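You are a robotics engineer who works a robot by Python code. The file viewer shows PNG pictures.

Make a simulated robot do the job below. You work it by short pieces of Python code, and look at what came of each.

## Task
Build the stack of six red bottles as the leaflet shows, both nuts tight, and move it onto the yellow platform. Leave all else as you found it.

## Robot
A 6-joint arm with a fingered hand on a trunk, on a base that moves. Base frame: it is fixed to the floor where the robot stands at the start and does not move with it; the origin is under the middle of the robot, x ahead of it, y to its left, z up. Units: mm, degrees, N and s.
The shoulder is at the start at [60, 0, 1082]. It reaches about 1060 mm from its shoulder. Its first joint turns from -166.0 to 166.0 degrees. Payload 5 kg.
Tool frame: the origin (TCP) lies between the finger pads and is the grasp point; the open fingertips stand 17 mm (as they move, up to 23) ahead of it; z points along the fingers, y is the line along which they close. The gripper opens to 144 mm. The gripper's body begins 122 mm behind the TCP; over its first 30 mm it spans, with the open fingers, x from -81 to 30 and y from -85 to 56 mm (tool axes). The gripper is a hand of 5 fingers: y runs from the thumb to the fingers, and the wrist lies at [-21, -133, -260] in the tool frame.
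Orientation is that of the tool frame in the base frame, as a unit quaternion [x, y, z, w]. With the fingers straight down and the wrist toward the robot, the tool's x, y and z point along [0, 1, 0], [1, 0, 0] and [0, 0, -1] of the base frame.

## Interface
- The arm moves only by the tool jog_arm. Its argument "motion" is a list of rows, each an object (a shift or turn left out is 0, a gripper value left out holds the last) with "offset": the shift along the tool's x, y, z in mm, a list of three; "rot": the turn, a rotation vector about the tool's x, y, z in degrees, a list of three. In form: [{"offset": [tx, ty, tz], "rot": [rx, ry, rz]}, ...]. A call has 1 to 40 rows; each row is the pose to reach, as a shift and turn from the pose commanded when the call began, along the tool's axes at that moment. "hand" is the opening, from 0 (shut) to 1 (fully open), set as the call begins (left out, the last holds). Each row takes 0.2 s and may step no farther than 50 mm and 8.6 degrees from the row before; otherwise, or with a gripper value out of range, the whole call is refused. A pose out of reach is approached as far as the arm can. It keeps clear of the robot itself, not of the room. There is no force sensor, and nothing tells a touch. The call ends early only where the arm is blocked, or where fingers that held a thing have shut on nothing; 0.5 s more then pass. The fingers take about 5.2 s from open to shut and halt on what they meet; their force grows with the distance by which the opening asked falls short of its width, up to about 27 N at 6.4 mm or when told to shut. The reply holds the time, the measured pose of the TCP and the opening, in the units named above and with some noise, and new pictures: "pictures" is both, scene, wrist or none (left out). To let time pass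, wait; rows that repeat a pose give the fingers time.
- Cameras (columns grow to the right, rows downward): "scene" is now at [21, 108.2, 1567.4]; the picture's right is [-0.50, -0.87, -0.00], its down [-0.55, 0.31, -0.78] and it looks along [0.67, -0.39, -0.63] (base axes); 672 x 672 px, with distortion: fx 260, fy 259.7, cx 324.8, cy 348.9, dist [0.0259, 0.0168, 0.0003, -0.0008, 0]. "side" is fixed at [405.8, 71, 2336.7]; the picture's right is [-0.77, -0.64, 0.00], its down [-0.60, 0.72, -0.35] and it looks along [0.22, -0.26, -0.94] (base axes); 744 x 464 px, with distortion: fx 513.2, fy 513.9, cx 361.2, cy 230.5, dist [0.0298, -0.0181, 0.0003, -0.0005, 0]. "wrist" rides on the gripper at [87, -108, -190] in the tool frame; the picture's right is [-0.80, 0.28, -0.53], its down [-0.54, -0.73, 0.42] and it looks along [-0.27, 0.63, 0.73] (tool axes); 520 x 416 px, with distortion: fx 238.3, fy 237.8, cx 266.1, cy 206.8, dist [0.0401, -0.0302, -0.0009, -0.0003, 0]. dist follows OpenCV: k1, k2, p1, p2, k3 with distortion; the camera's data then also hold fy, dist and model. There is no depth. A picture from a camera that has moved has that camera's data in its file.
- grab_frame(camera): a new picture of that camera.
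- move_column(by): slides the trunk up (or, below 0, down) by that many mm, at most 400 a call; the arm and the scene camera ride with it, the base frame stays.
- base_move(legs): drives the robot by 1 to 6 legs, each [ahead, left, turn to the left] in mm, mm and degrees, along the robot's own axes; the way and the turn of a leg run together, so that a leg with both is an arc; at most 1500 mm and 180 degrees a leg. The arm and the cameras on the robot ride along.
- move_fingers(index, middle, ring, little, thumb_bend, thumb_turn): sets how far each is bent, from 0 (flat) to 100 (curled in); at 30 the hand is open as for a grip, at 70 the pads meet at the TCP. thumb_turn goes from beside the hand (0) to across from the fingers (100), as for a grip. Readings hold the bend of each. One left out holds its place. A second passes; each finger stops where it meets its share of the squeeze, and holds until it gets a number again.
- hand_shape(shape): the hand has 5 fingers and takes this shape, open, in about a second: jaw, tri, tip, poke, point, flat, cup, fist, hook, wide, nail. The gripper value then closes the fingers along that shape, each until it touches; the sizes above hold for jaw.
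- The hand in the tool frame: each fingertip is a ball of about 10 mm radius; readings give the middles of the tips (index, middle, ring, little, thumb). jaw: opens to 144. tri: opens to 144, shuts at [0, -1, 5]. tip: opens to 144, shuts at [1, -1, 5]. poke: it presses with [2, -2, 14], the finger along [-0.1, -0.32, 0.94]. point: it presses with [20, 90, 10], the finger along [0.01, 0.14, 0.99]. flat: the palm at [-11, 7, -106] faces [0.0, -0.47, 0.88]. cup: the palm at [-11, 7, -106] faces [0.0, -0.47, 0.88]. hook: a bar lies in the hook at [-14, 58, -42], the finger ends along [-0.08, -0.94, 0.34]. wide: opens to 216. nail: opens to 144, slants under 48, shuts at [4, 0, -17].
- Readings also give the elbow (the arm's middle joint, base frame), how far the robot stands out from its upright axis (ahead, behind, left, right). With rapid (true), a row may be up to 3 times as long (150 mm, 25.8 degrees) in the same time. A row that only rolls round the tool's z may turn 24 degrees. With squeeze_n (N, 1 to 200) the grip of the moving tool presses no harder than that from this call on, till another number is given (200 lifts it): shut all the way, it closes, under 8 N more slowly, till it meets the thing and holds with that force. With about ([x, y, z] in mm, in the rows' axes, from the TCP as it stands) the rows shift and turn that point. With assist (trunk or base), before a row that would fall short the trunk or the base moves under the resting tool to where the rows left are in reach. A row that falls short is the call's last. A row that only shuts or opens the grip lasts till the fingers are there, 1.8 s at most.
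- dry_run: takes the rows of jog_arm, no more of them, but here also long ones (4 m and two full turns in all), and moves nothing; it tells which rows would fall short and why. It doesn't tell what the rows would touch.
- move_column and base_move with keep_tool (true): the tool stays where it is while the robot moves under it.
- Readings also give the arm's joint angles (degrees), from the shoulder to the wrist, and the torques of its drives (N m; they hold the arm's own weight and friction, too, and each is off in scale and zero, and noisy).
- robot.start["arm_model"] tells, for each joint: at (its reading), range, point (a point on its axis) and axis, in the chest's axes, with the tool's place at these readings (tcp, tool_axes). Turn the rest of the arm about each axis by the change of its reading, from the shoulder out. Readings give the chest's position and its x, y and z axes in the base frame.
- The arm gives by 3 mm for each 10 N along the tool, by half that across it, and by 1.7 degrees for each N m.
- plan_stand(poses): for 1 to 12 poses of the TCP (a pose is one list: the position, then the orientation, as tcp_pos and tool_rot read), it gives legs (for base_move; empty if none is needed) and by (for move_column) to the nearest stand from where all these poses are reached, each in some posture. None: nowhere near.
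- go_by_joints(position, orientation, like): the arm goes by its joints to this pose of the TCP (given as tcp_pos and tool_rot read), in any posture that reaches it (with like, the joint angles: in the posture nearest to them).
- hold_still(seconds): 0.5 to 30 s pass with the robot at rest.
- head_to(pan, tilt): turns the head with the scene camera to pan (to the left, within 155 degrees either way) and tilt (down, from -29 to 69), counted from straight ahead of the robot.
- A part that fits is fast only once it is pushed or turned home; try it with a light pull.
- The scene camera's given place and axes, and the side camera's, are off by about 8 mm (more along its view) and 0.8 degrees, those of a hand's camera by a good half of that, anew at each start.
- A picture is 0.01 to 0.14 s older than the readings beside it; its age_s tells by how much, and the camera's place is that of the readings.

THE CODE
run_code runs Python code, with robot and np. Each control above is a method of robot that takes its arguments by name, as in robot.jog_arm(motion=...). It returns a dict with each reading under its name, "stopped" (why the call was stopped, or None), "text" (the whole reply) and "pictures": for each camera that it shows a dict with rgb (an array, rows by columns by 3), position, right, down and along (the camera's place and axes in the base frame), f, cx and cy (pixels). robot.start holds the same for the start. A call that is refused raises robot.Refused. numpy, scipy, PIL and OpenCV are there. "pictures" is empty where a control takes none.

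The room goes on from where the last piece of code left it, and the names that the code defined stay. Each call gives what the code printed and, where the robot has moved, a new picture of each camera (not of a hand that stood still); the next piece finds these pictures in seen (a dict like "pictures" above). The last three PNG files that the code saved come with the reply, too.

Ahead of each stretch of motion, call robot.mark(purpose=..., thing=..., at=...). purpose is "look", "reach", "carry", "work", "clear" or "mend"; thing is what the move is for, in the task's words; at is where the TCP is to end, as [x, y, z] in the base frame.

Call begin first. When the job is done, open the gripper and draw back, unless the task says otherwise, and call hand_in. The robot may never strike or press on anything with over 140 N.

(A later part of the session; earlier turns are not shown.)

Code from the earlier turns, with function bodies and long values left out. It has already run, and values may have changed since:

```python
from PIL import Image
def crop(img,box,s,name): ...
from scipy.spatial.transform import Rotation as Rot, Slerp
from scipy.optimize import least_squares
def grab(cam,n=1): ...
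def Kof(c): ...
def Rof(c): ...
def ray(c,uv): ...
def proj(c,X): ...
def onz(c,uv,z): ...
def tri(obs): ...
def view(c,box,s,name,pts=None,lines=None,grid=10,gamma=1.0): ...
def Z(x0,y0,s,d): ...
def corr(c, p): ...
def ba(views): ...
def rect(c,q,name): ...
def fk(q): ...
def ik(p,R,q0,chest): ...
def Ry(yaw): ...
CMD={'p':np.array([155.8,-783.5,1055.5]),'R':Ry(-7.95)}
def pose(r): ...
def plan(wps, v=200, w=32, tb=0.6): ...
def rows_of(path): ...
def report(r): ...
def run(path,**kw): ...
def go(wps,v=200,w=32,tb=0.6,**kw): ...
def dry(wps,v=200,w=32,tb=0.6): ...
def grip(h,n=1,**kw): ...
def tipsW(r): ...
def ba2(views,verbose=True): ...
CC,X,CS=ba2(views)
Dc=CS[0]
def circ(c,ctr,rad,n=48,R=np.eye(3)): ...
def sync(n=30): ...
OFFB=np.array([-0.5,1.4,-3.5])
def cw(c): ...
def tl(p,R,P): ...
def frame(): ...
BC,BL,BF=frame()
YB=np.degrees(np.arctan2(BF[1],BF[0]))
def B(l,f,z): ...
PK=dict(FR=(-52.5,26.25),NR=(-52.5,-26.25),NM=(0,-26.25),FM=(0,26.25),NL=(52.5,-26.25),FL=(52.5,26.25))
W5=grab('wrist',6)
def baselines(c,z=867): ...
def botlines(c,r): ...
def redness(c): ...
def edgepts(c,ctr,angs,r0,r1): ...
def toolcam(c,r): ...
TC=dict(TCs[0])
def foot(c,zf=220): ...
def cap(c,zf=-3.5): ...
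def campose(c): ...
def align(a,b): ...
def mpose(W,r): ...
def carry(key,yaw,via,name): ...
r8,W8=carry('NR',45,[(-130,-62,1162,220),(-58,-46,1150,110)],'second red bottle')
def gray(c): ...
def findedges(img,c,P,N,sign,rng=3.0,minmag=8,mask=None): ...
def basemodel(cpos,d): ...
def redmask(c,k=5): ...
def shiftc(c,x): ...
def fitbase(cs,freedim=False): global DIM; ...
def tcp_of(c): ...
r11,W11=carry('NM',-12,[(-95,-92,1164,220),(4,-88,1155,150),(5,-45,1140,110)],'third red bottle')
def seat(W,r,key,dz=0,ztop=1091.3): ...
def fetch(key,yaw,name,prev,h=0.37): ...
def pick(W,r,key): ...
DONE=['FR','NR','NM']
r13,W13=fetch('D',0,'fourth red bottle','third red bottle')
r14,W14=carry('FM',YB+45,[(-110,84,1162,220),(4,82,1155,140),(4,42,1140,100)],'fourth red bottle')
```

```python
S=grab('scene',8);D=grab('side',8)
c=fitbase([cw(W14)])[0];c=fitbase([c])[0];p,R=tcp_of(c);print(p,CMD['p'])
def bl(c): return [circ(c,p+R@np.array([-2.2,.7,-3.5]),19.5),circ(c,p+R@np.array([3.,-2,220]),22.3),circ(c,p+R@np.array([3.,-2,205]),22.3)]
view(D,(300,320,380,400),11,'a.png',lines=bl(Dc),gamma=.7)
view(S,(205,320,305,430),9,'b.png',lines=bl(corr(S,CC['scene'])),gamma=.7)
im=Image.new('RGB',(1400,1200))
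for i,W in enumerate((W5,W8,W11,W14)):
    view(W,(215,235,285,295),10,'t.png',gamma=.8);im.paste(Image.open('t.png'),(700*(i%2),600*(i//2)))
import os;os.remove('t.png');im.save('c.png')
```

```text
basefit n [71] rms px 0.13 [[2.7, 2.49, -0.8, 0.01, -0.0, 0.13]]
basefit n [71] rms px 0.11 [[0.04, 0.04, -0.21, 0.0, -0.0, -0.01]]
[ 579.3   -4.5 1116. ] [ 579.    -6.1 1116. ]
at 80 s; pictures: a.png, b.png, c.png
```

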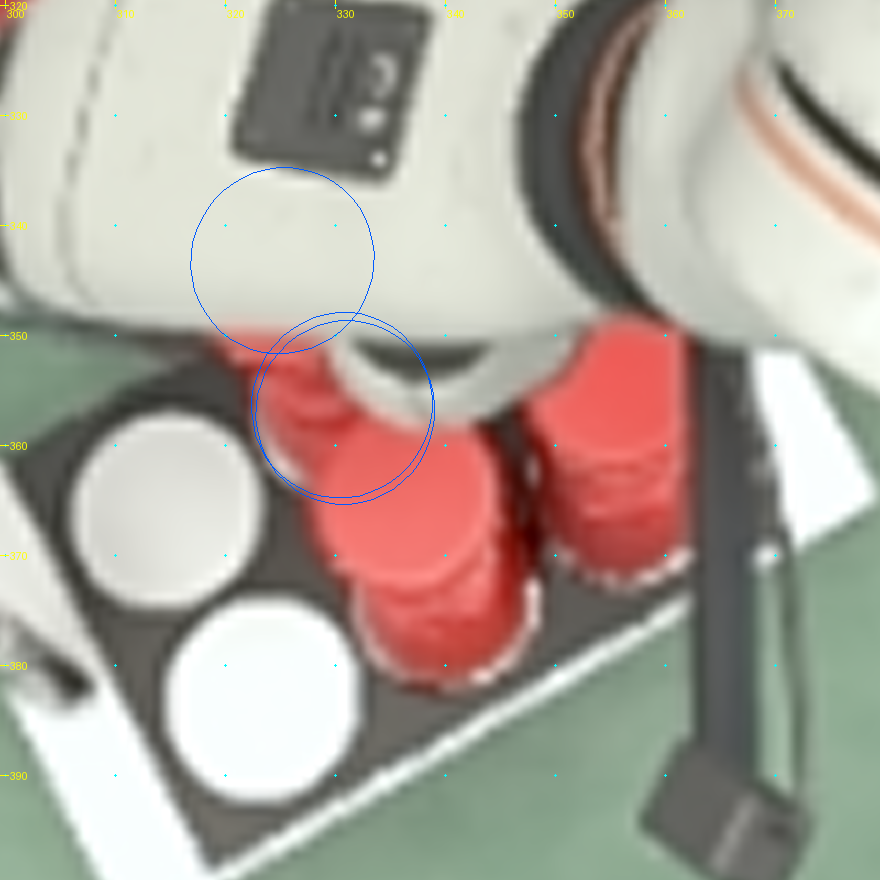

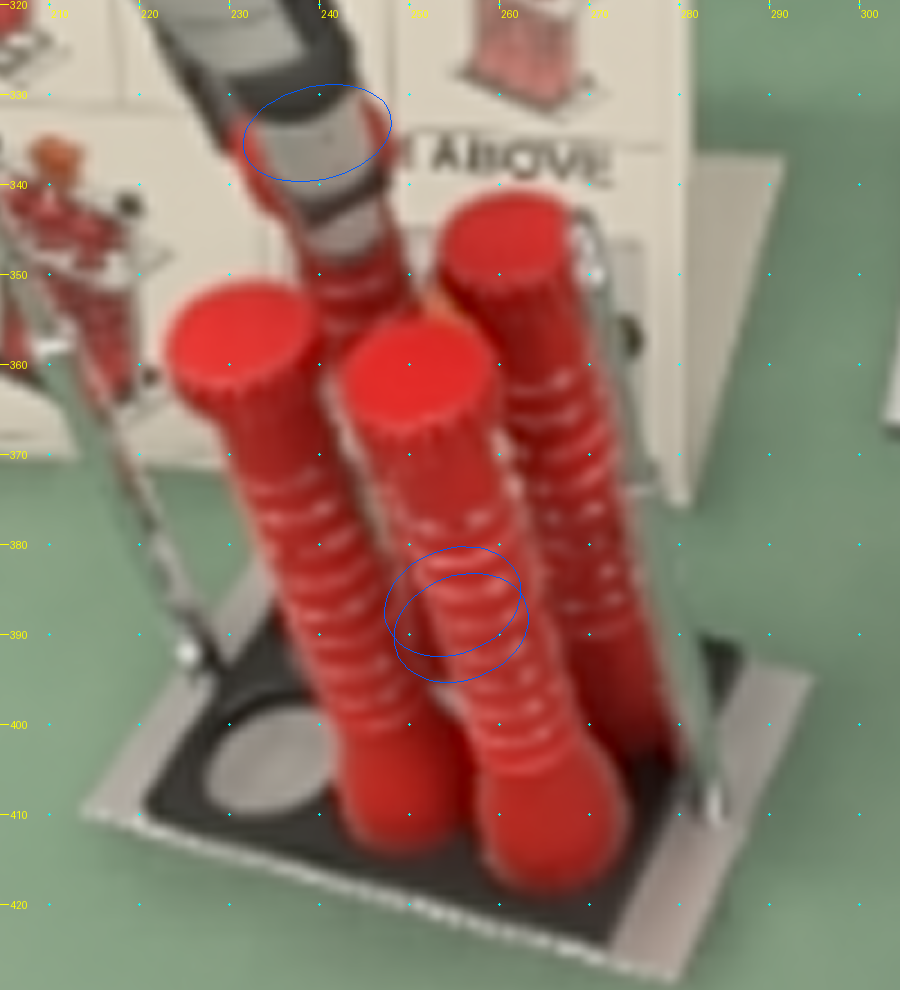

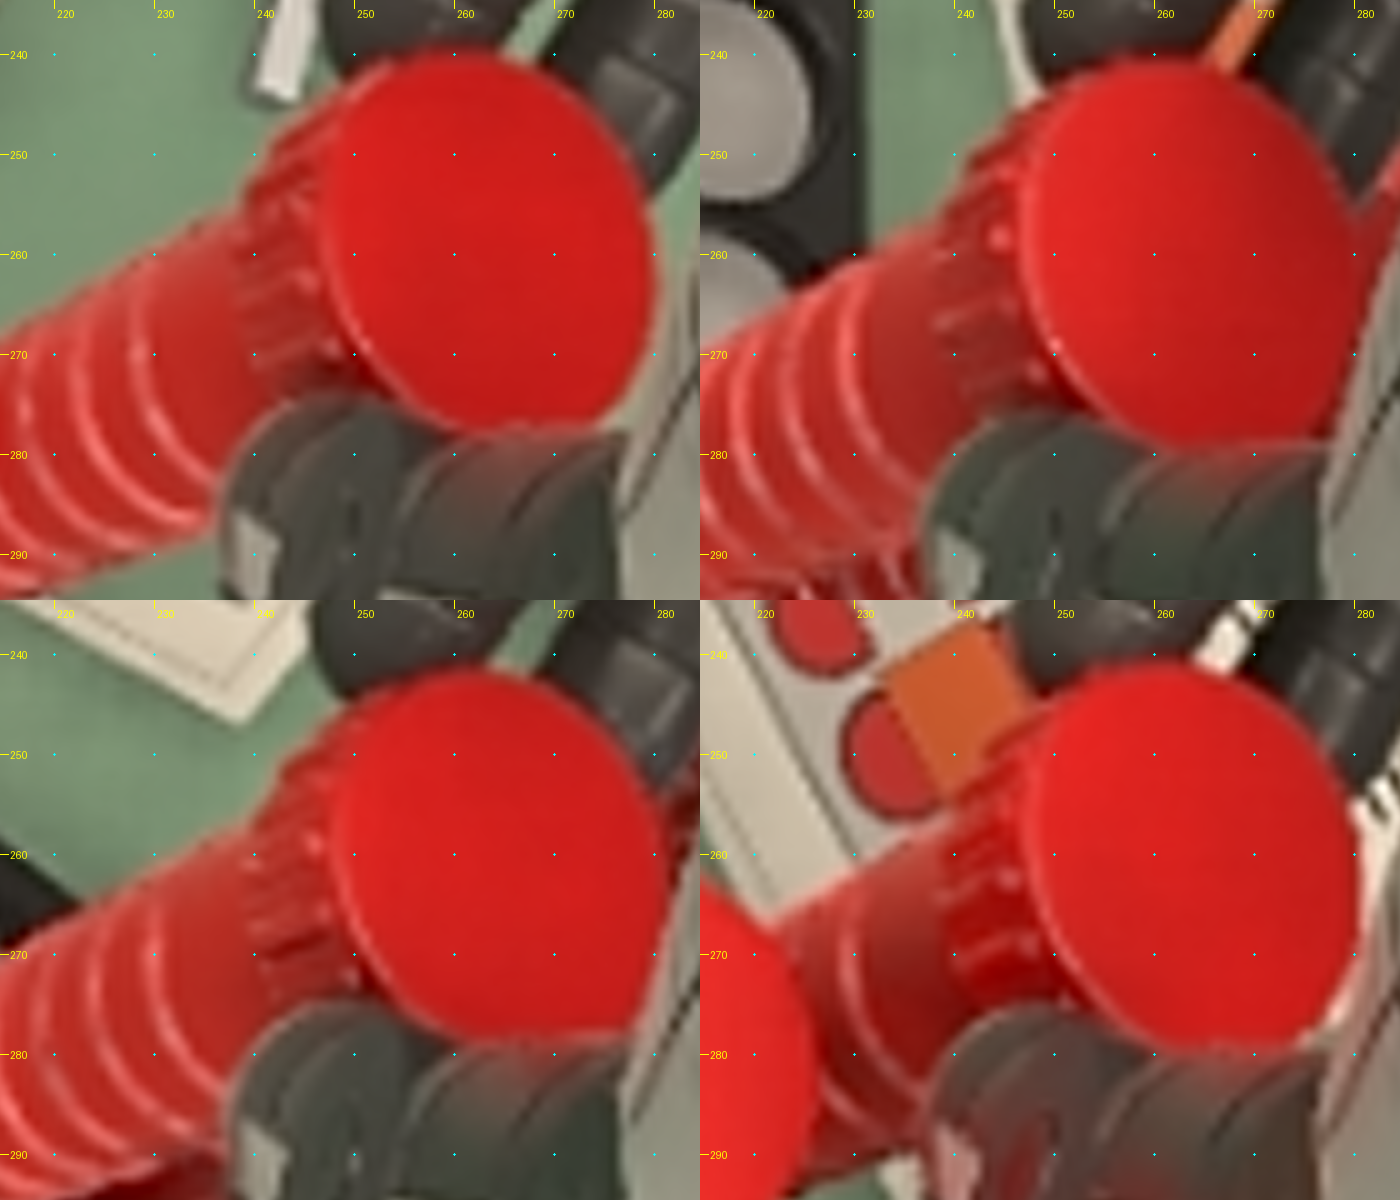

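```python
def seat2(W,r,key,ft,cp,ztop=1091.5):
    c=fitbase([cw(W)])[0];p,R=tcp_of(fitbase([c])[0])
    A=align(R@(ft-cp),np.array([0,0,-1.]));Rn=A@CMD['R']
    tg=B(*(np.array(PK[key])*52/52.5),ztop)-A@R@cp+(CMD['p']-p)*[1,1,0]
    print('tilt',np.degrees(Rot.from_matrix(A).as_rotvec()),'shift',tg-CMD['p'])
    return tg,Rn
tg,Rn=seat2(W14,r14,'FM',np.array([3,-1.6,220]),np.array([-2.2,.7,-3.5]))
r15=go([(tg+[0,0,22],Rn,20),(tg,None,25)],w=6,tb=0.4)
W=grab('wrist',4);view(W,(110,210,310,380),6,'c.png');print(cap(W))
D=grab('side',6);view(D,(300,320,380,400),9,'a.png',gamma=.7)
```

```text
basefit n [71] rms px 0.13 [[2.7, 2.49, -0.8, 0.01, -0.0, 0.13]]
basefit n [71] rms px 0.11 [[0.04, 0.04, -0.21, 0.0, -0.0, -0.01]]
tilt [-0.9 -1.1  0. ] shift [ -0.5   0.2 -28.1]
t 82.5 stopped None tcp [ 576.6   -6.1 1089.7] err [-1.8 -0.2  1.8] roterr [0.25, 0.14, 0.36] gap 29.7
  q [-45.1, 0.0, 0.0, 107.5, -24.2, 42.0, 8.6] tq [-0.75, -13.45, 0.15, -22.66, -0.58, -2.24, -0.09] chest [49.4, -338.2, 1081.1]
  tips [[13.2, 22.2, 6.2], [-11.6, 24.6, 5.6], [-36.0, -5.8, -93.1], [-52.9, -7.8, -100.0], [1.0, -27.9, 4.4]] bend [63.0, 62.0, 100.0, 100.0, 61.0, 100.0]
(array([-2.6,  0.7, 19.8]), 23, 0.28)
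at 83 s; pictures: scene, wrist, side, c.png, a.png
```

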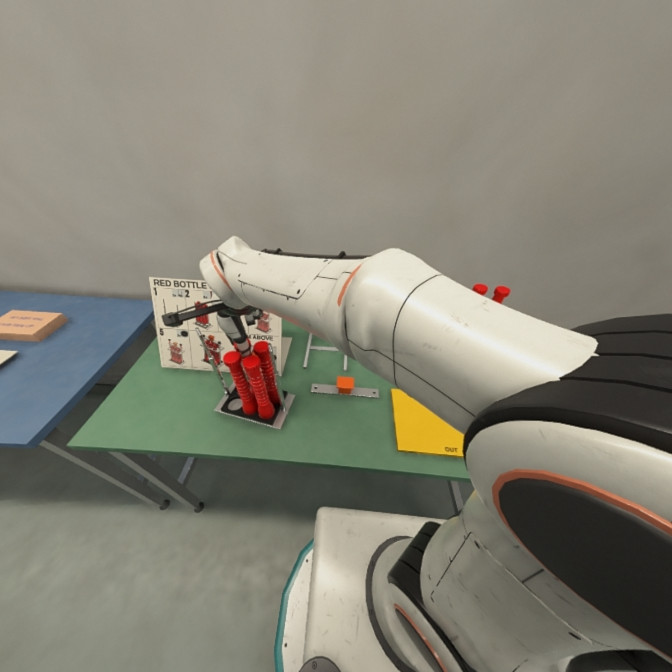

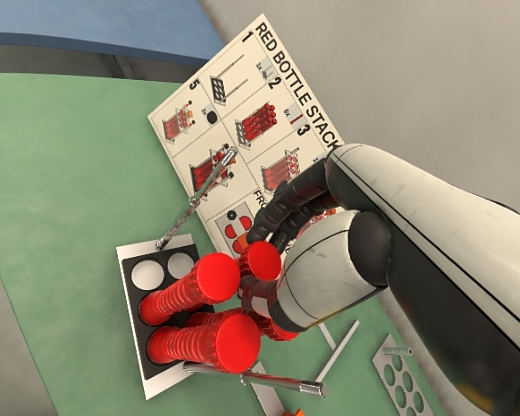

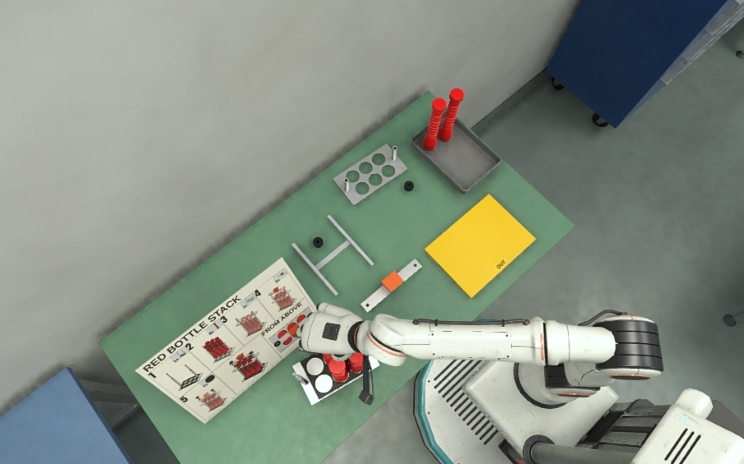

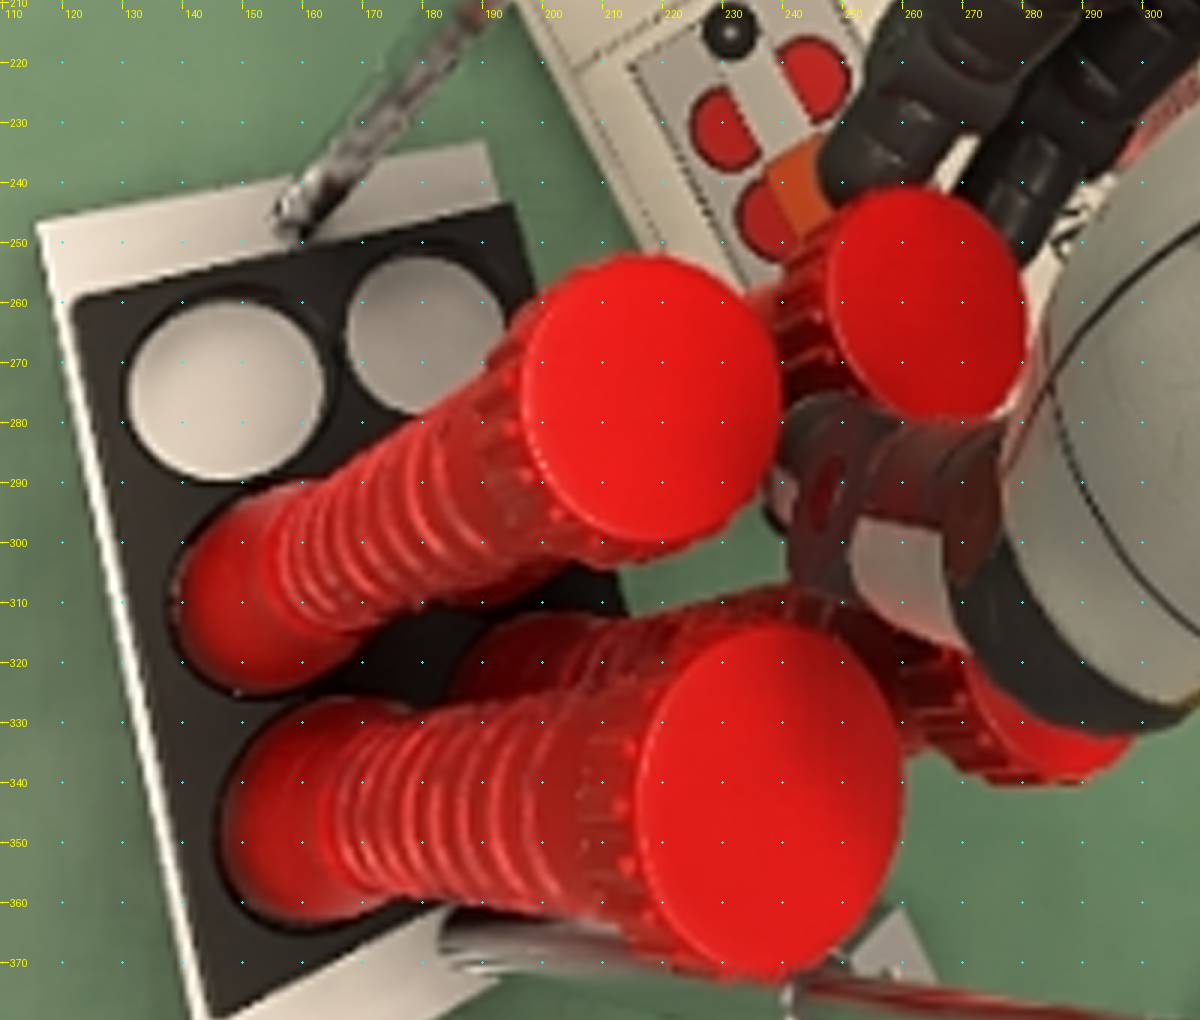

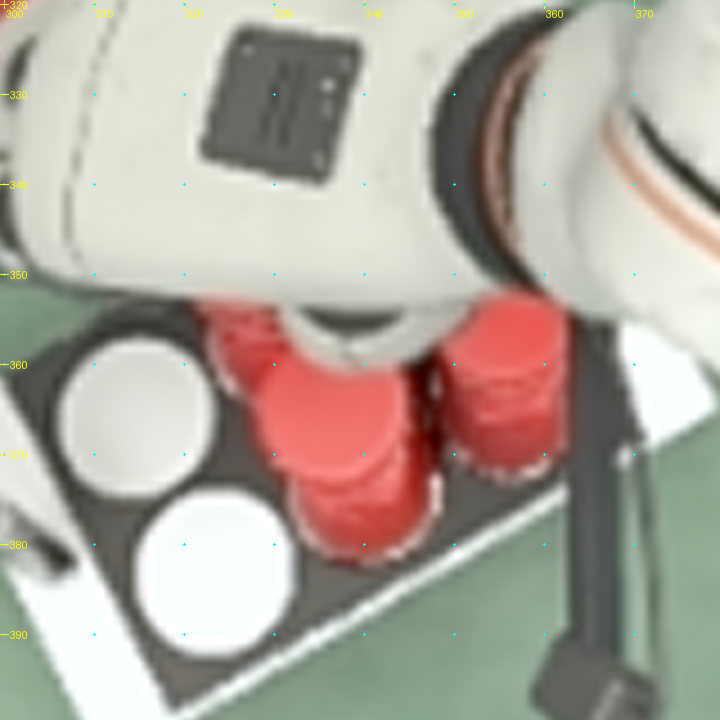

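```python
LEFT=list('AB');DONE=['FR','NR','NM','FM']
r16,W16=fetch('A',-25,'fifth red bottle','fourth red bottle',h=0.31)
pick(W16,r16,'A')
r17,W17=carry('NL',YB-8,[(-95,-92,1162,220),(50,-88,1155,170),(55,-45,1140,110)],'fifth red bottle')
```

```text
t 84.0 stopped None tcp [ 578.2   -5.8 1089.1] err [-0.2  0.1  1.2] roterr [0.16, 0.2, 0.36] gap 43.7
  q [-45.1, 0.0, 0.0, 107.6, -24.2, 42.0, 8.7] tq [0.03, -14.56, -0.13, -24.04, -0.61, -2.69, -0.09] chest [49.5, -338.1, 1081.1]
  tips [[13.0, 31.6, 5.5], [-12.1, 33.0, 6.1], [-36.7, -8.8, -81.6], [-51.6, -11.4, -91.0], [0.4, -34.2, 4.0]] bend [57.0, 57.0, 96.0, 98.0, 58.0, 100.0]
26 every row is in reach
fingertips at the last pose, as now bent (base frame): [[826.0, -720.0, 1113.0], [816.0, -743.0, 1113.0], [768.0, -747.0, 1200.0], [759.0, -761.0, 1210.0], [761.0, -704.0, 1115.0]]
t 90.4 stopped None tcp [ 791.6 -718.9 1118.4] err [-0.6 -0.2  0.8] roterr [0.13, 0.22, 0.09] gap 43.7
  q [23.2, 34.5, 0.0, 57.0, -11.3, 60.5, -24.4] tq [0.38, -23.93, -0.2, -24.79, 0.18, -2.34, -0.15] chest [51.4, -341.1, 1082.0]
  tips [[13.0, 31.6, 5.5], [-12.1, 33.0, 6.1], [-35.9, -10.1, -79.3], [-51.4, -12.4, -87.8], [0.4, -34.2, 4.0]] bend [57.0, 57.0, 95.0, 96.0, 58.0, 100.0]
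cap (array([-3. ,  2.9, 19.8]), 21, 0.16) [ 793.  -722.8 1089. ] foot (array([-2.5,  2.3, 22.9]), 30, 0.18) [ 791.8 -720.2  865.5] BA [ 793.3 -719.8 1089.1]
t 91.9 stopped None tcp [ 792.1 -719.7 1087.3] err [-0.1  0.5  2.1] roterr [0.13, 0.22, 0.09] gap 50.4
  q [23.3, 34.6, 0.0, 61.2, -9.4, 55.5, -23.5] tq [-0.53, -24.38, -0.2, -23.92, 0.24, -2.58, -0.03] chest [51.4, -341.1, 1082.0]
  tips [[13.3, 36.3, 6.1], [-12.8, 36.4, 6.3], [-35.9, -10.1, -79.3], [-51.4, -12.4, -87.8], [-0.3, -38.2, 4.2]] bend [55.0, 55.0, 95.0, 96.0, 56.0, 100.0]
t 93.6 stopped None tcp [ 792.2 -719.3 1086.8] err [-0.   0.9  1.6] roterr [0.13, 0.22, 0.09] gap 30.1
  q [23.3, 34.6, 0.0, 61.2, -9.4, 55.4, -23.4] tq [0.19, -24.58, -0.29, -24.94, 0.25, -2.38, -0.07] chest [51.5, -341.1, 1082.0]
  tips [[12.9, 23.0, 5.2], [-12.3, 24.0, 4.5], [-34.6, -10.3, -86.4], [-51.1, -9.8, -94.7], [-0.2, -28.2, 4.6]] bend [63.0, 62.0, 99.0, 100.0, 61.0, 100.0]
33 every row is in reach
fingertips at the last pose, as now bent (base frame): [[573.0, 64.0, 1112.0], [562.0, 40.0, 1112.0], [521.0, 36.0, 1203.0], [514.0, 22.0, 1212.0], [521.0, 76.0, 1113.0]]
t 101.2 stopped None tcp [ 546.4   62.8 1116.7] err [-1.2  0.6  0.7] roterr [-0.04, -0.16, 0.14] gap 29.3
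  q [-63.6, 16.1, 0.0, 84.0, -65.5, 93.0, 63.0] tq [0.18, -18.54, -0.02, -21.72, -2.46, -1.4, -0.04] chest [50.1, -337.6, 1081.6]
  tips [[13.4, 23.2, 6.1], [-11.8, 24.7, 6.4], [-36.0, -7.0, -92.8], [-52.1, -7.7, -100.3], [0.6, -27.5, 4.7]] bend [63.0, 62.0, 100.0, 100.0, 61.0, 100.0]
(array([ 2.3, -2.9, 22.3]), 30, 0.22) (array([-2.3,  0.1, 19.8]), 22, 0.3)
at 101 s; pictures: scene, wrist, side, b.png, a.png
```

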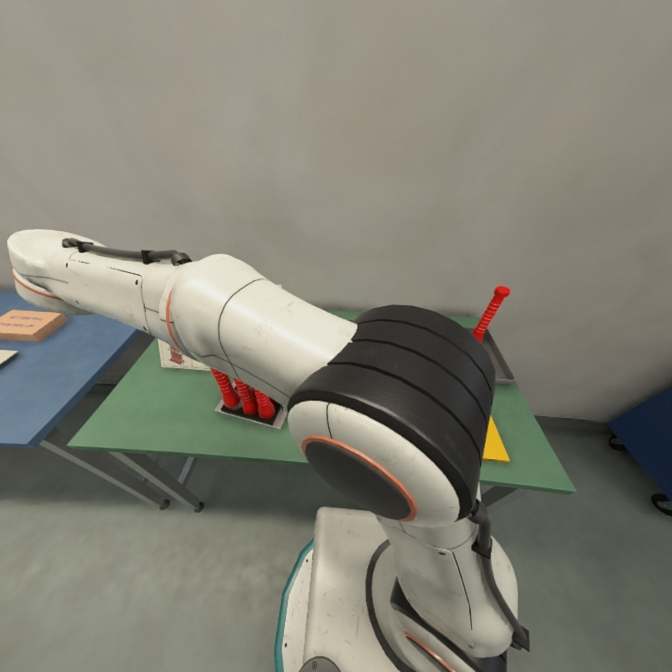

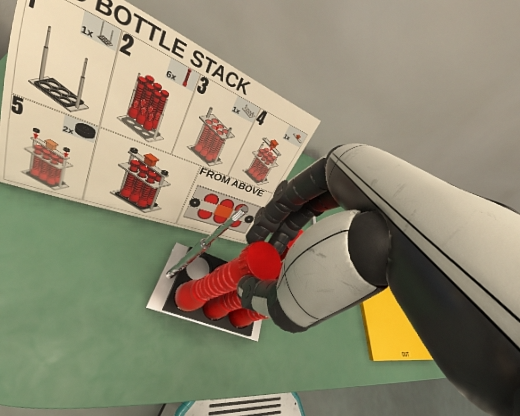

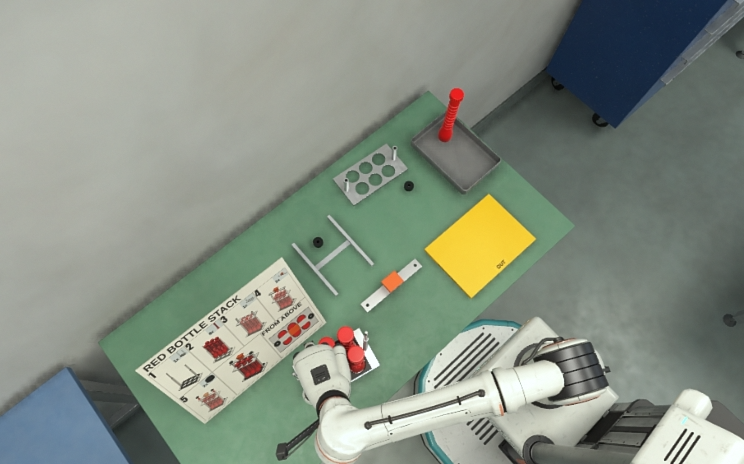

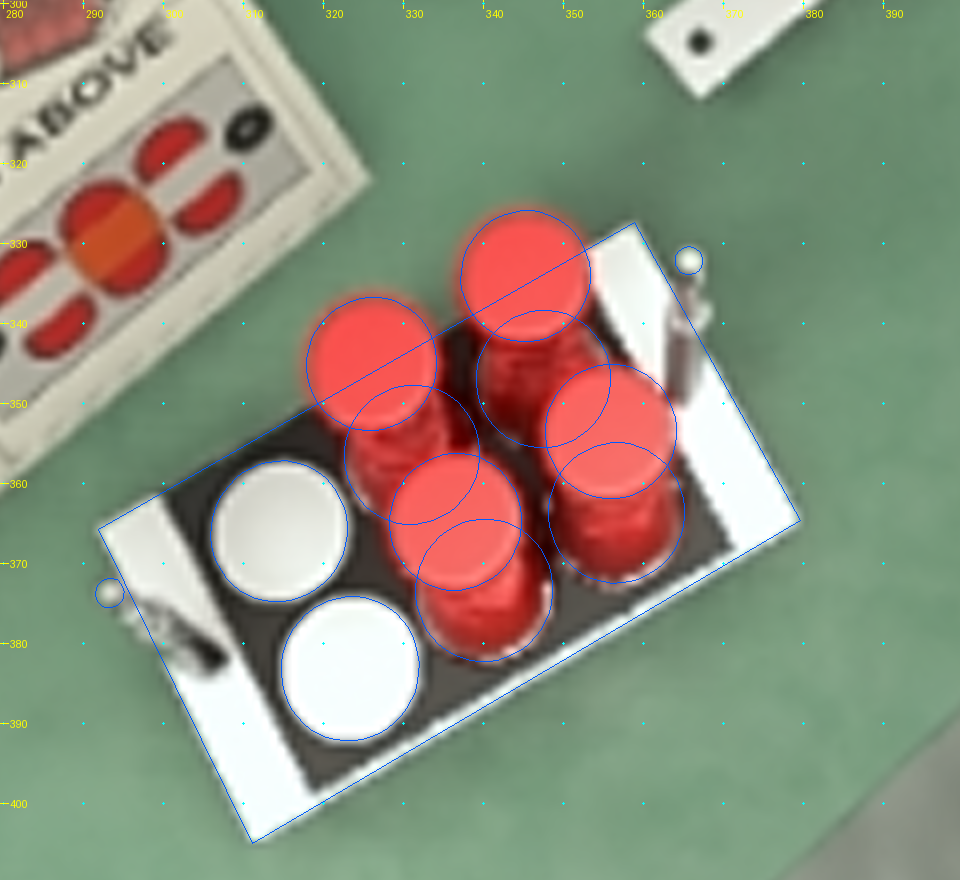

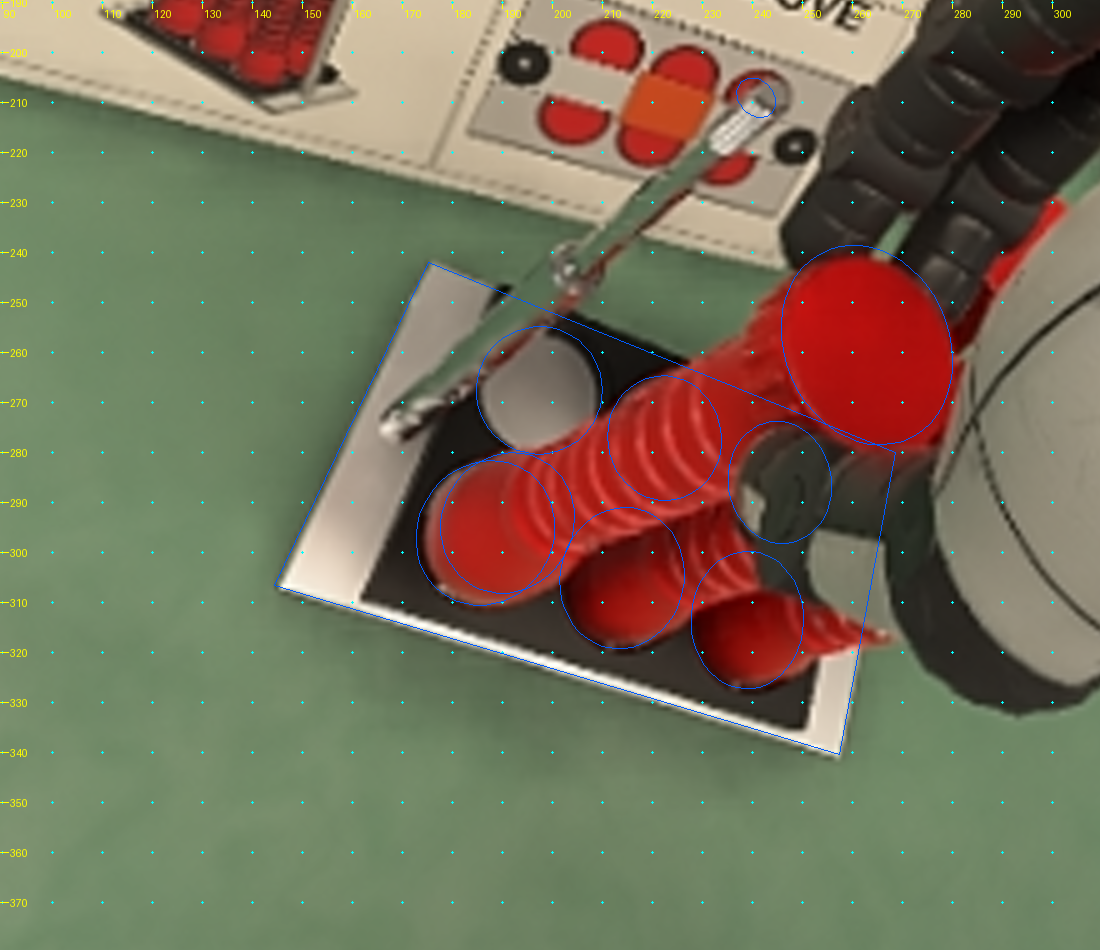

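```python
r18=seat(W17,r17,'NL',dz=0.7,ztop=1091.6)
W18=grab('wrist',6)
view(W18,(0,0,330,260),4,'a.png',grid=0)
```

```text
foot (array([ 2.2, -2.7, 22.3]), 30, 0.22) cap (array([-2.7,  0.5, 19.8]), 22, 0.33) 0.9249999999999989
basefit n [45] rms px 0.27 [[-0.03, 0.33, 0.01, 0.0, -0.0, 0.08]]
tilt [-1.9 -0.2  0. ] shift [  3.4   0.3 -27.3]
t 103.2 stopped None tcp [ 549.8   62.4 1090.4] err [-1.2 -0.1  1.7] roterr [-0.09, -0.02, 0.14] gap 29.1
  q [-63.9, 18.1, 0.0, 85.2, -66.4, 91.5, 65.2] tq [-0.28, -17.97, -0.3, -20.4, -2.38, -1.16, -0.09] chest [50.0, -337.5, 1081.6]
  tips [[13.0, 21.7, 6.1], [-11.8, 24.7, 6.4], [-36.0, -7.0, -92.8], [-52.1, -7.7, -100.3], [0.6, -27.5, 4.7]] bend [63.0, 62.0, 100.0, 100.0, 61.0, 100.0]
basefit n [45] rms px 0.31 [[-0.34, 0.95, -0.3, 0.02, 0.02, 0.23]]
after: foot (array([ 2.9, -3. , 22.6]), 30, 0.32) l,f foot [ 53.4 -26.7] cap [ 52.7 -26.7] z 1090.3698274661201
at 103 s; pictures: scene, wrist, side, c.png, a.png
```

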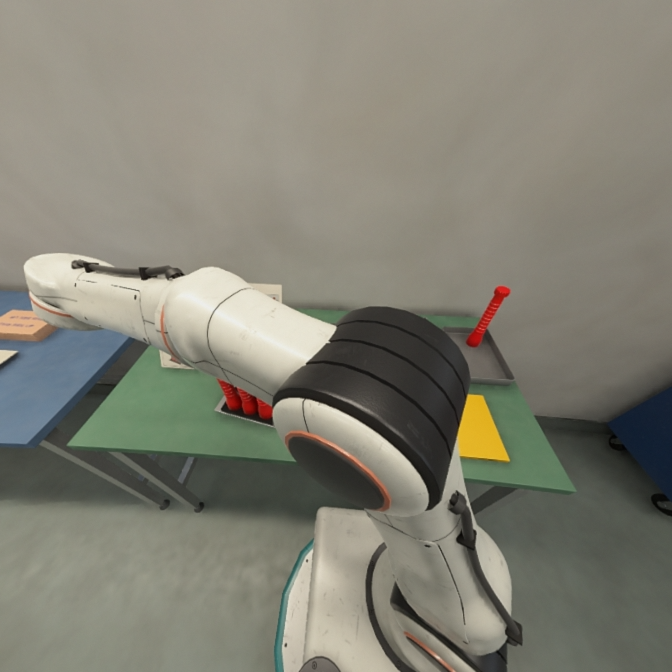

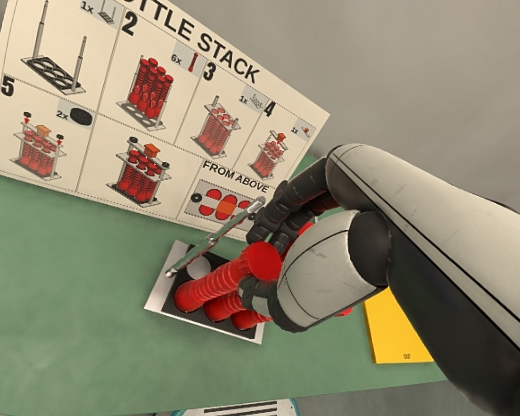

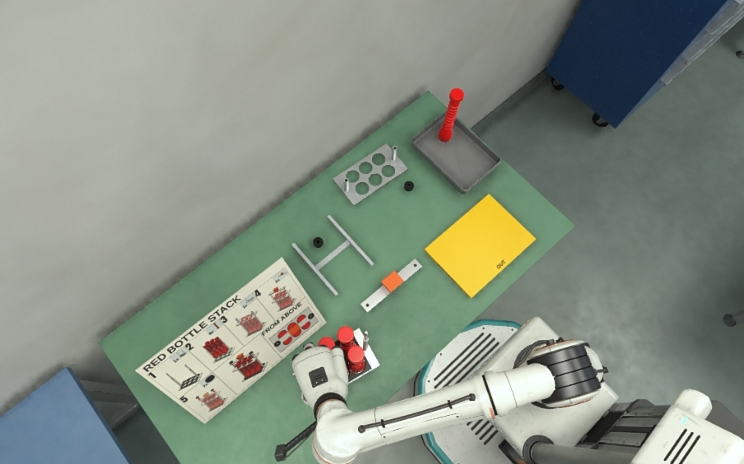

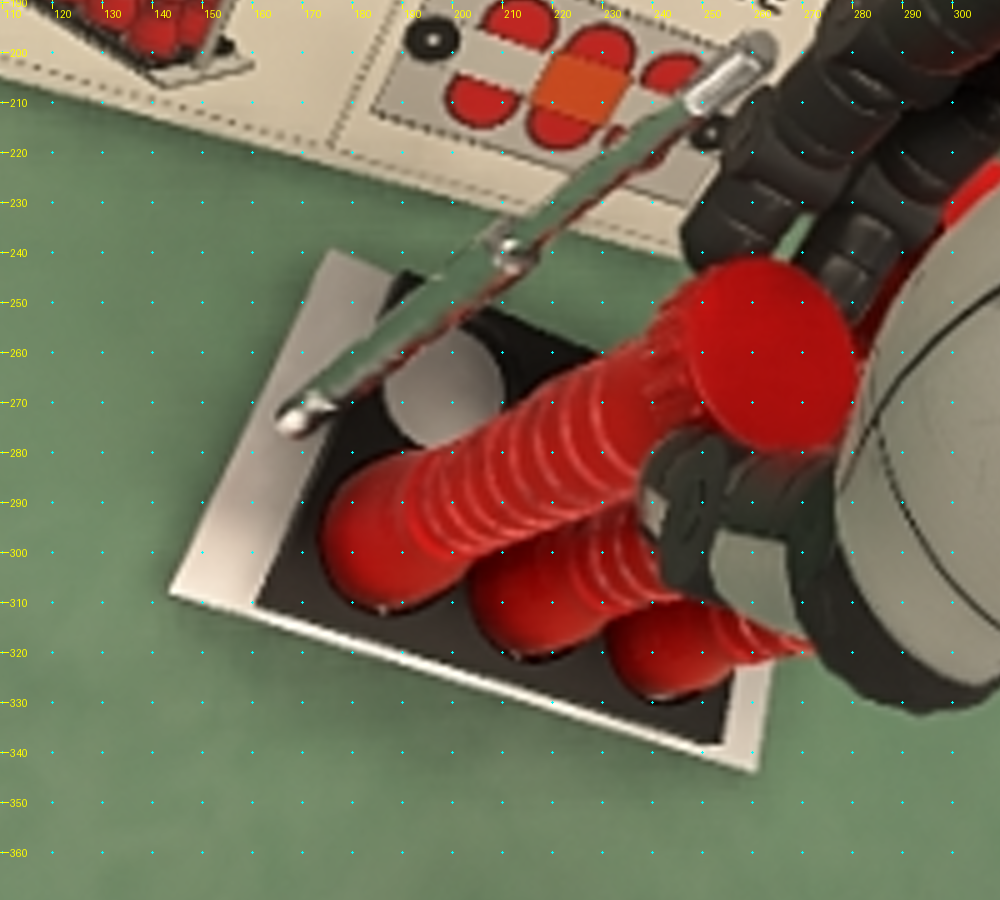

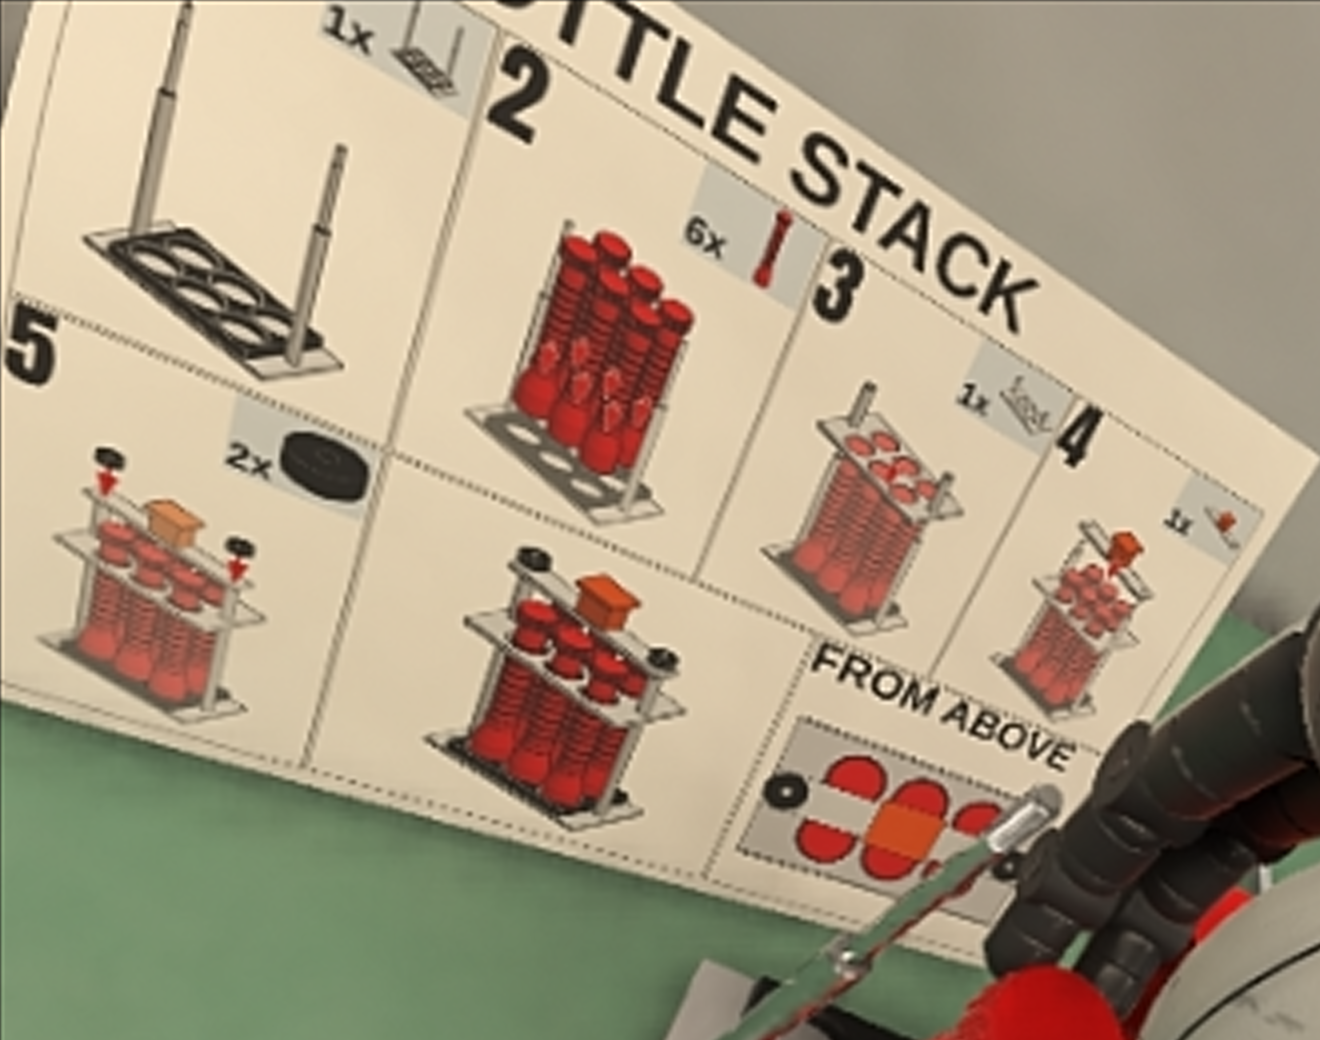

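```python
LEFT=list('B');DONE=['FR','NR','NM','FM','NL']
r19,W19=fetch('B',-22,'sixth red bottle','fifth red bottle',h=0.33)
pick(W19,r19,'B')
R=Ry(YB+45);o=R@OFFB;o[2]=0
wps=[(CMD['p']+[0,0,74],None,110),(np.array([690,-560,1164]),Ry(-6),220),(B(-110,84,1164)-o,R,220),(B(45,80,1160)-o,R,150),(B(52,66,1150)-o,R,90)]
dry(wps)
robot.mark(purpose='carry',thing='sixth red bottle',at=list(B(*PK['FL'],1088)))
r20=go(wps);W20=grab('wrist',6)
view(W20,(90,190,310,400),5,'a.png',lines=baselines(cw(W20))+botlines(cw(W20),r20))
print(foot(W20),cap(W20))
```

```text
t 104.7 stopped None tcp [ 548.6   62.1 1089.3] err [-2.4 -0.4  0.6] roterr [0.01, 0.04, 0.14] gap 47.2
  q [-63.9, 18.1, 0.0, 85.3, -66.4, 91.5, 65.3] tq [0.0, -18.73, -0.18, -21.57, -2.56, -1.07, -0.03] chest [50.1, -337.5, 1081.6]
  tips [[12.8, 34.0, 6.4], [-12.1, 33.5, 5.7], [-35.0, -10.4, -81.0], [-51.7, -10.9, -89.5], [-0.6, -35.2, 4.2]] bend [56.0, 57.0, 96.0, 97.0, 57.0, 100.0]
29 every row is in reach
fingertips at the last pose, as now bent (base frame): [[810.0, -779.0, 1113.0], [800.0, -802.0, 1113.0], [751.0, -807.0, 1200.0], [744.0, -822.0, 1209.0], [741.0, -765.0, 1115.0]]
t 111.6 stopped None tcp [ 773.9 -777.1 1118.9] err [-0.1  1.5  1.3] roterr [-0.1, -0.06, -0.02] gap 47.3
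  q [28.9, 39.2, 0.0, 49.4, -7.0, 65.2, -35.7] tq [-0.51, -24.93, -0.34, -24.25, 0.52, -2.17, -0.1] chest [49.7, -341.0, 1081.0]
  tips [[12.8, 34.0, 6.4], [-12.1, 33.5, 5.7], [-35.1, -10.5, -79.4], [-51.5, -11.9, -87.5], [-0.6, -35.2, 4.2]] bend [56.0, 57.0, 95.0, 96.0, 56.0, 100.0]
cap (array([-3. ,  3. , 19.8]), 23, 0.1) [ 775.1 -781.7 1089. ] foot (array([-0.8,  0.6, 22.7]), 30, 0.15) [ 773.3 -777.6  865.5] BA [ 775.1 -779.6 1089.1]
t 112.9 stopped None tcp [ 773.2 -779.5 1086.6] err [-0.9  0.5  1.4] roterr [-0.0, -0.0, -0.02] gap 51.8
  q [29.0, 39.1, 0.0, 54.2, -4.6, 59.8, -35.2] tq [0.07, -25.58, -0.21, -24.17, 0.69, -2.29, -0.1] chest [49.8, -341.1, 1081.0]
  tips [[13.4, 36.1, 6.8], [-12.1, 36.9, 5.5], [-35.1, -10.5, -79.4], [-51.5, -11.9, -87.5], [-0.1, -38.4, 4.6]] bend [55.0, 55.0, 95.0, 96.0, 55.0, 100.0]
t 114.6 stopped None tcp [ 773.2 -779.5 1086.9] err [-0.9  0.5  1.7] roterr [-0.1, -0.06, -0.02] gap 27.7
  q [29.0, 39.1, 0.0, 54.2, -4.6, 59.7, -35.2] tq [-0.01, -25.04, -0.17, -24.19, 0.51, -2.07, -0.11] chest [49.8, -341.0, 1081.0]
  tips [[13.1, 20.3, 5.8], [-12.2, 22.7, 5.8], [-35.2, -10.0, -84.3], [-51.6, -10.2, -94.5], [-0.9, -29.7, 4.1]] bend [63.0, 63.0, 98.0, 99.0, 60.0, 100.0]
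28 every row is in reach
fingertips at the last pose, as now bent (base frame): [[645.0, 50.0, 1145.0], [659.0, 28.0, 1146.0], [639.0, -6.0, 1236.0], [644.0, -21.0, 1245.0], [606.0, 17.0, 1147.0]]
t 121.3 stopped None tcp [ 632.2   31.  1151.7] err [-1.7  1.5  1.7] roterr [0.06, 0.1, -0.05] gap 27.6
  q [-44.1, 9.5, 0.0, 87.6, -23.0, 54.4, 0.3] tq [0.11, -17.87, -0.05, -24.12, -0.39, -2.81, -0.11] chest [49.5, -337.7, 1082.2]
  tips [[13.1, 20.3, 5.8], [-12.3, 22.1, 5.0], [-36.2, -6.2, -93.2], [-52.9, -7.3, -100.7], [0.2, -29.4, 4.0]] bend [64.0, 63.0, 100.0, 100.0, 60.0, 100.0]
(array([-5.7, -4.2, 22.6]), 21, 0.55) (array([-2.1, -0.9, 19.8]), 23, 0.21)
at 122 s; pictures: scene, wrist, side, b.png, a.png
```

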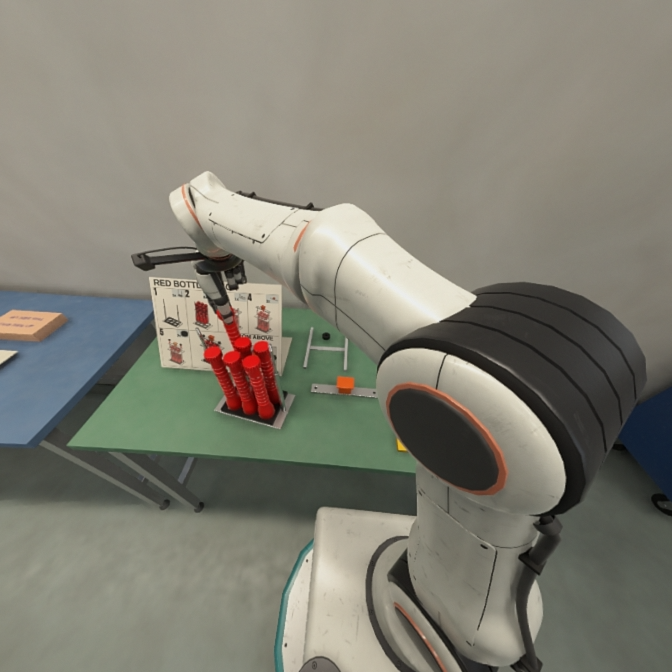

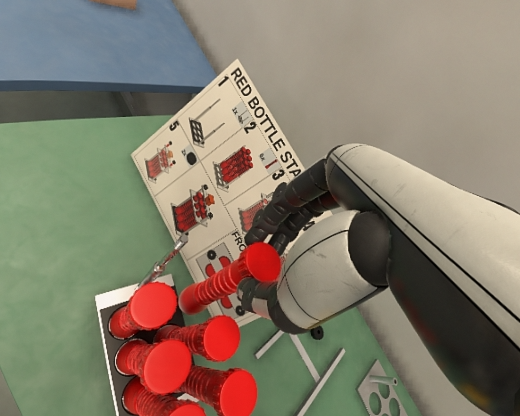

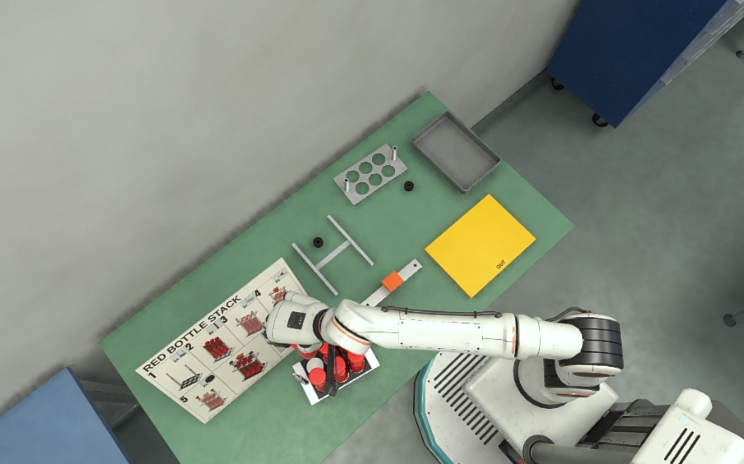

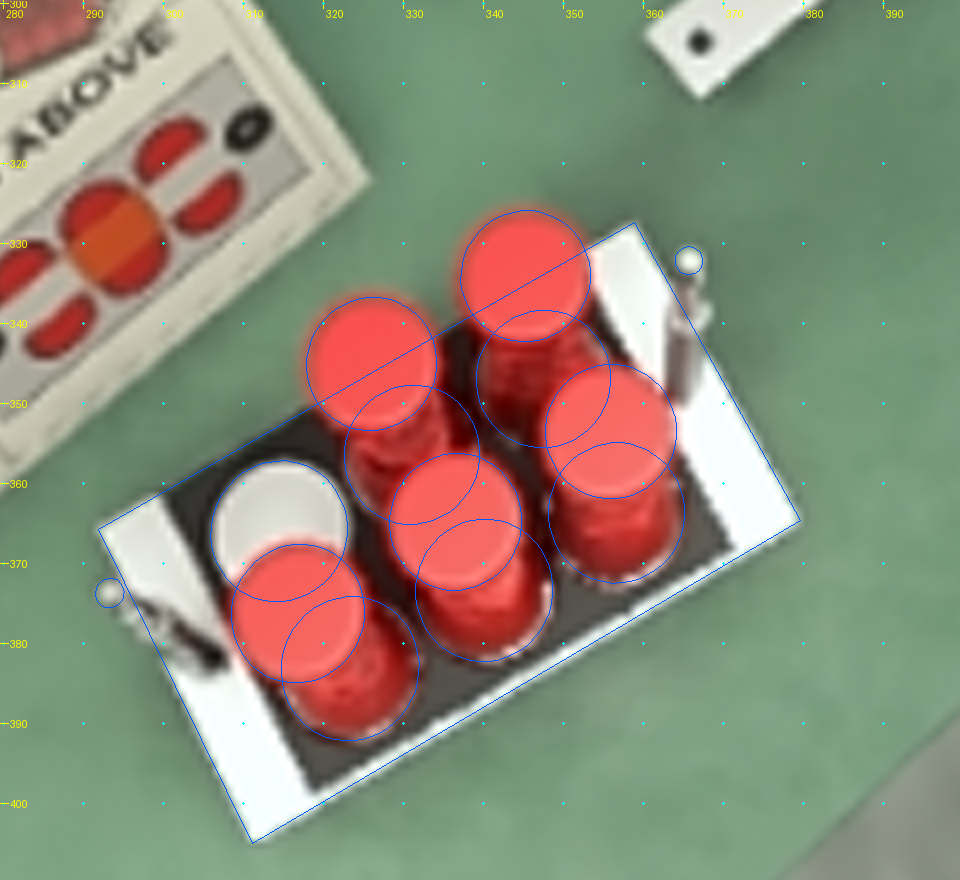

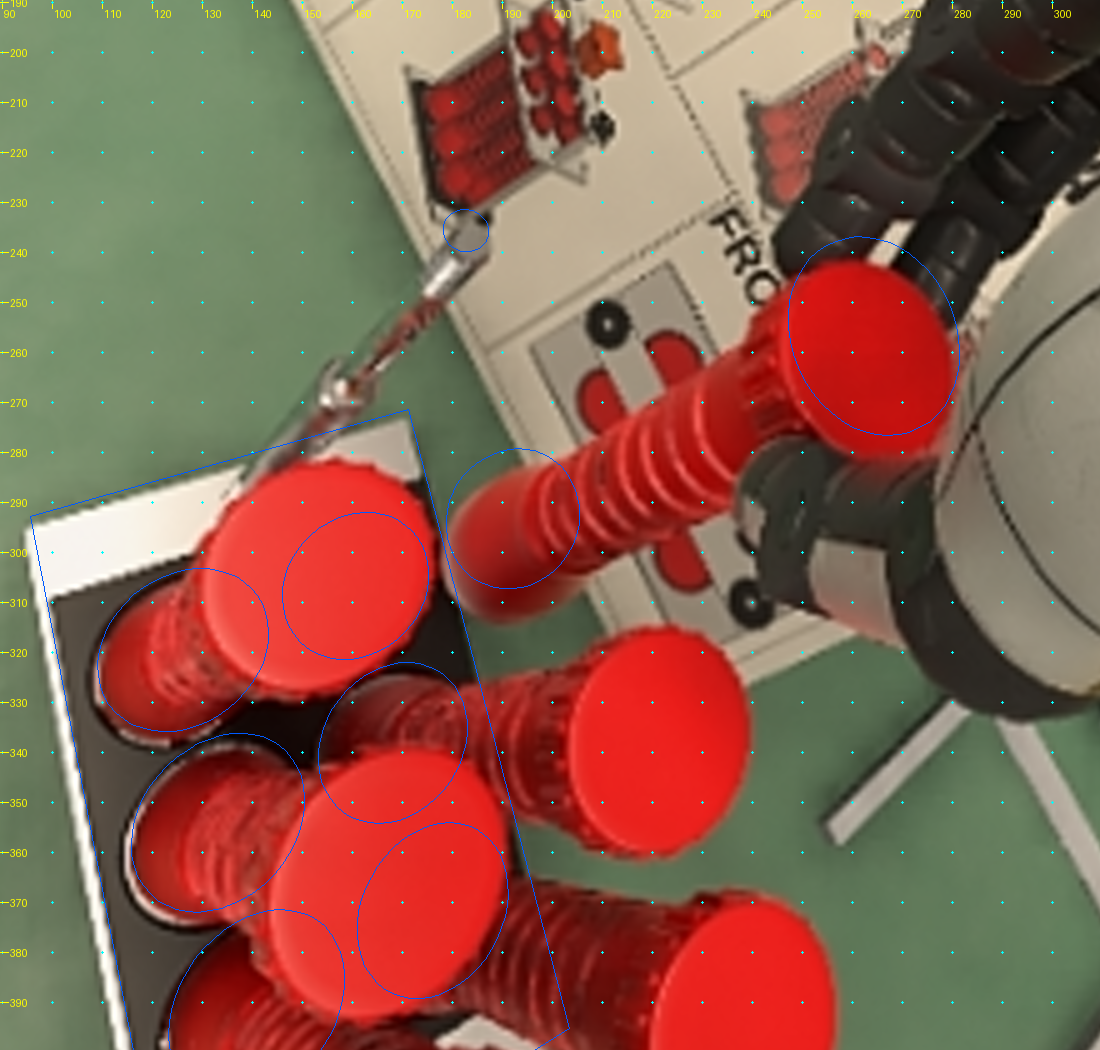

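```python
c0=cw(W20);ob=Z(90,190,5,dict(bNL=(24,536),bFL=(409,418),NL=(320,577),FM=(659,737),NM=(385,880)))
PP=np.array([X['bNL'],X['bFL'],B(53,-26.3,1092),B(0,26.3,1092),B(0.5,-26.1,1092)])
s=least_squares(lambda x:np.r_[((proj(shiftc(c0,x),PP)-np.array(list(ob.values())))/.5).ravel(),x/[3,3,1,.15,.15,.4]],np.zeros(6));print(np.round(s.x,2).tolist(),s.fun)
c1=shiftc(c0,s.x);print(tcp_of(c1)[0]-CMD['p'],np.degrees(Rot.from_matrix(tcp_of(c1)[1]@CMD['R'].T).as_rotvec()).round(2).tolist())
c2=fitbase([c1])[0];print(tcp_of(c2)[0]-CMD['p'])
f=foot(W20,221);print(f)
view(W20,(85,240,285,400),6,'a.png',lines=[circ(c2,p,19.6) for p in PP[2:]]+[circ(TC,[*f[0][:2],221],22.5)]+baselines(c2)[6:])
```

```text
[1.9, 3.42, 0.4, 0.05, -0.1, -0.26] [ 1.  -1.5 -0.9  1.2 -2.  -1.   0.5  0.7  1.4  0.4  0.6  1.1  0.4  0.3 -0.7 -0.6]
[-1.3  3.5  0.8] [0.16, 0.11, -0.36]
basefit n [23] rms px 0.15 [[-0.05, -2.39, -0.23, -0.01, 0.0, 0.41]]
[-1.2  2.   0.5]
(array([-5.9, -3.9, 22.7]), 21, 0.57)
at 122 s; pictures: a.png
```

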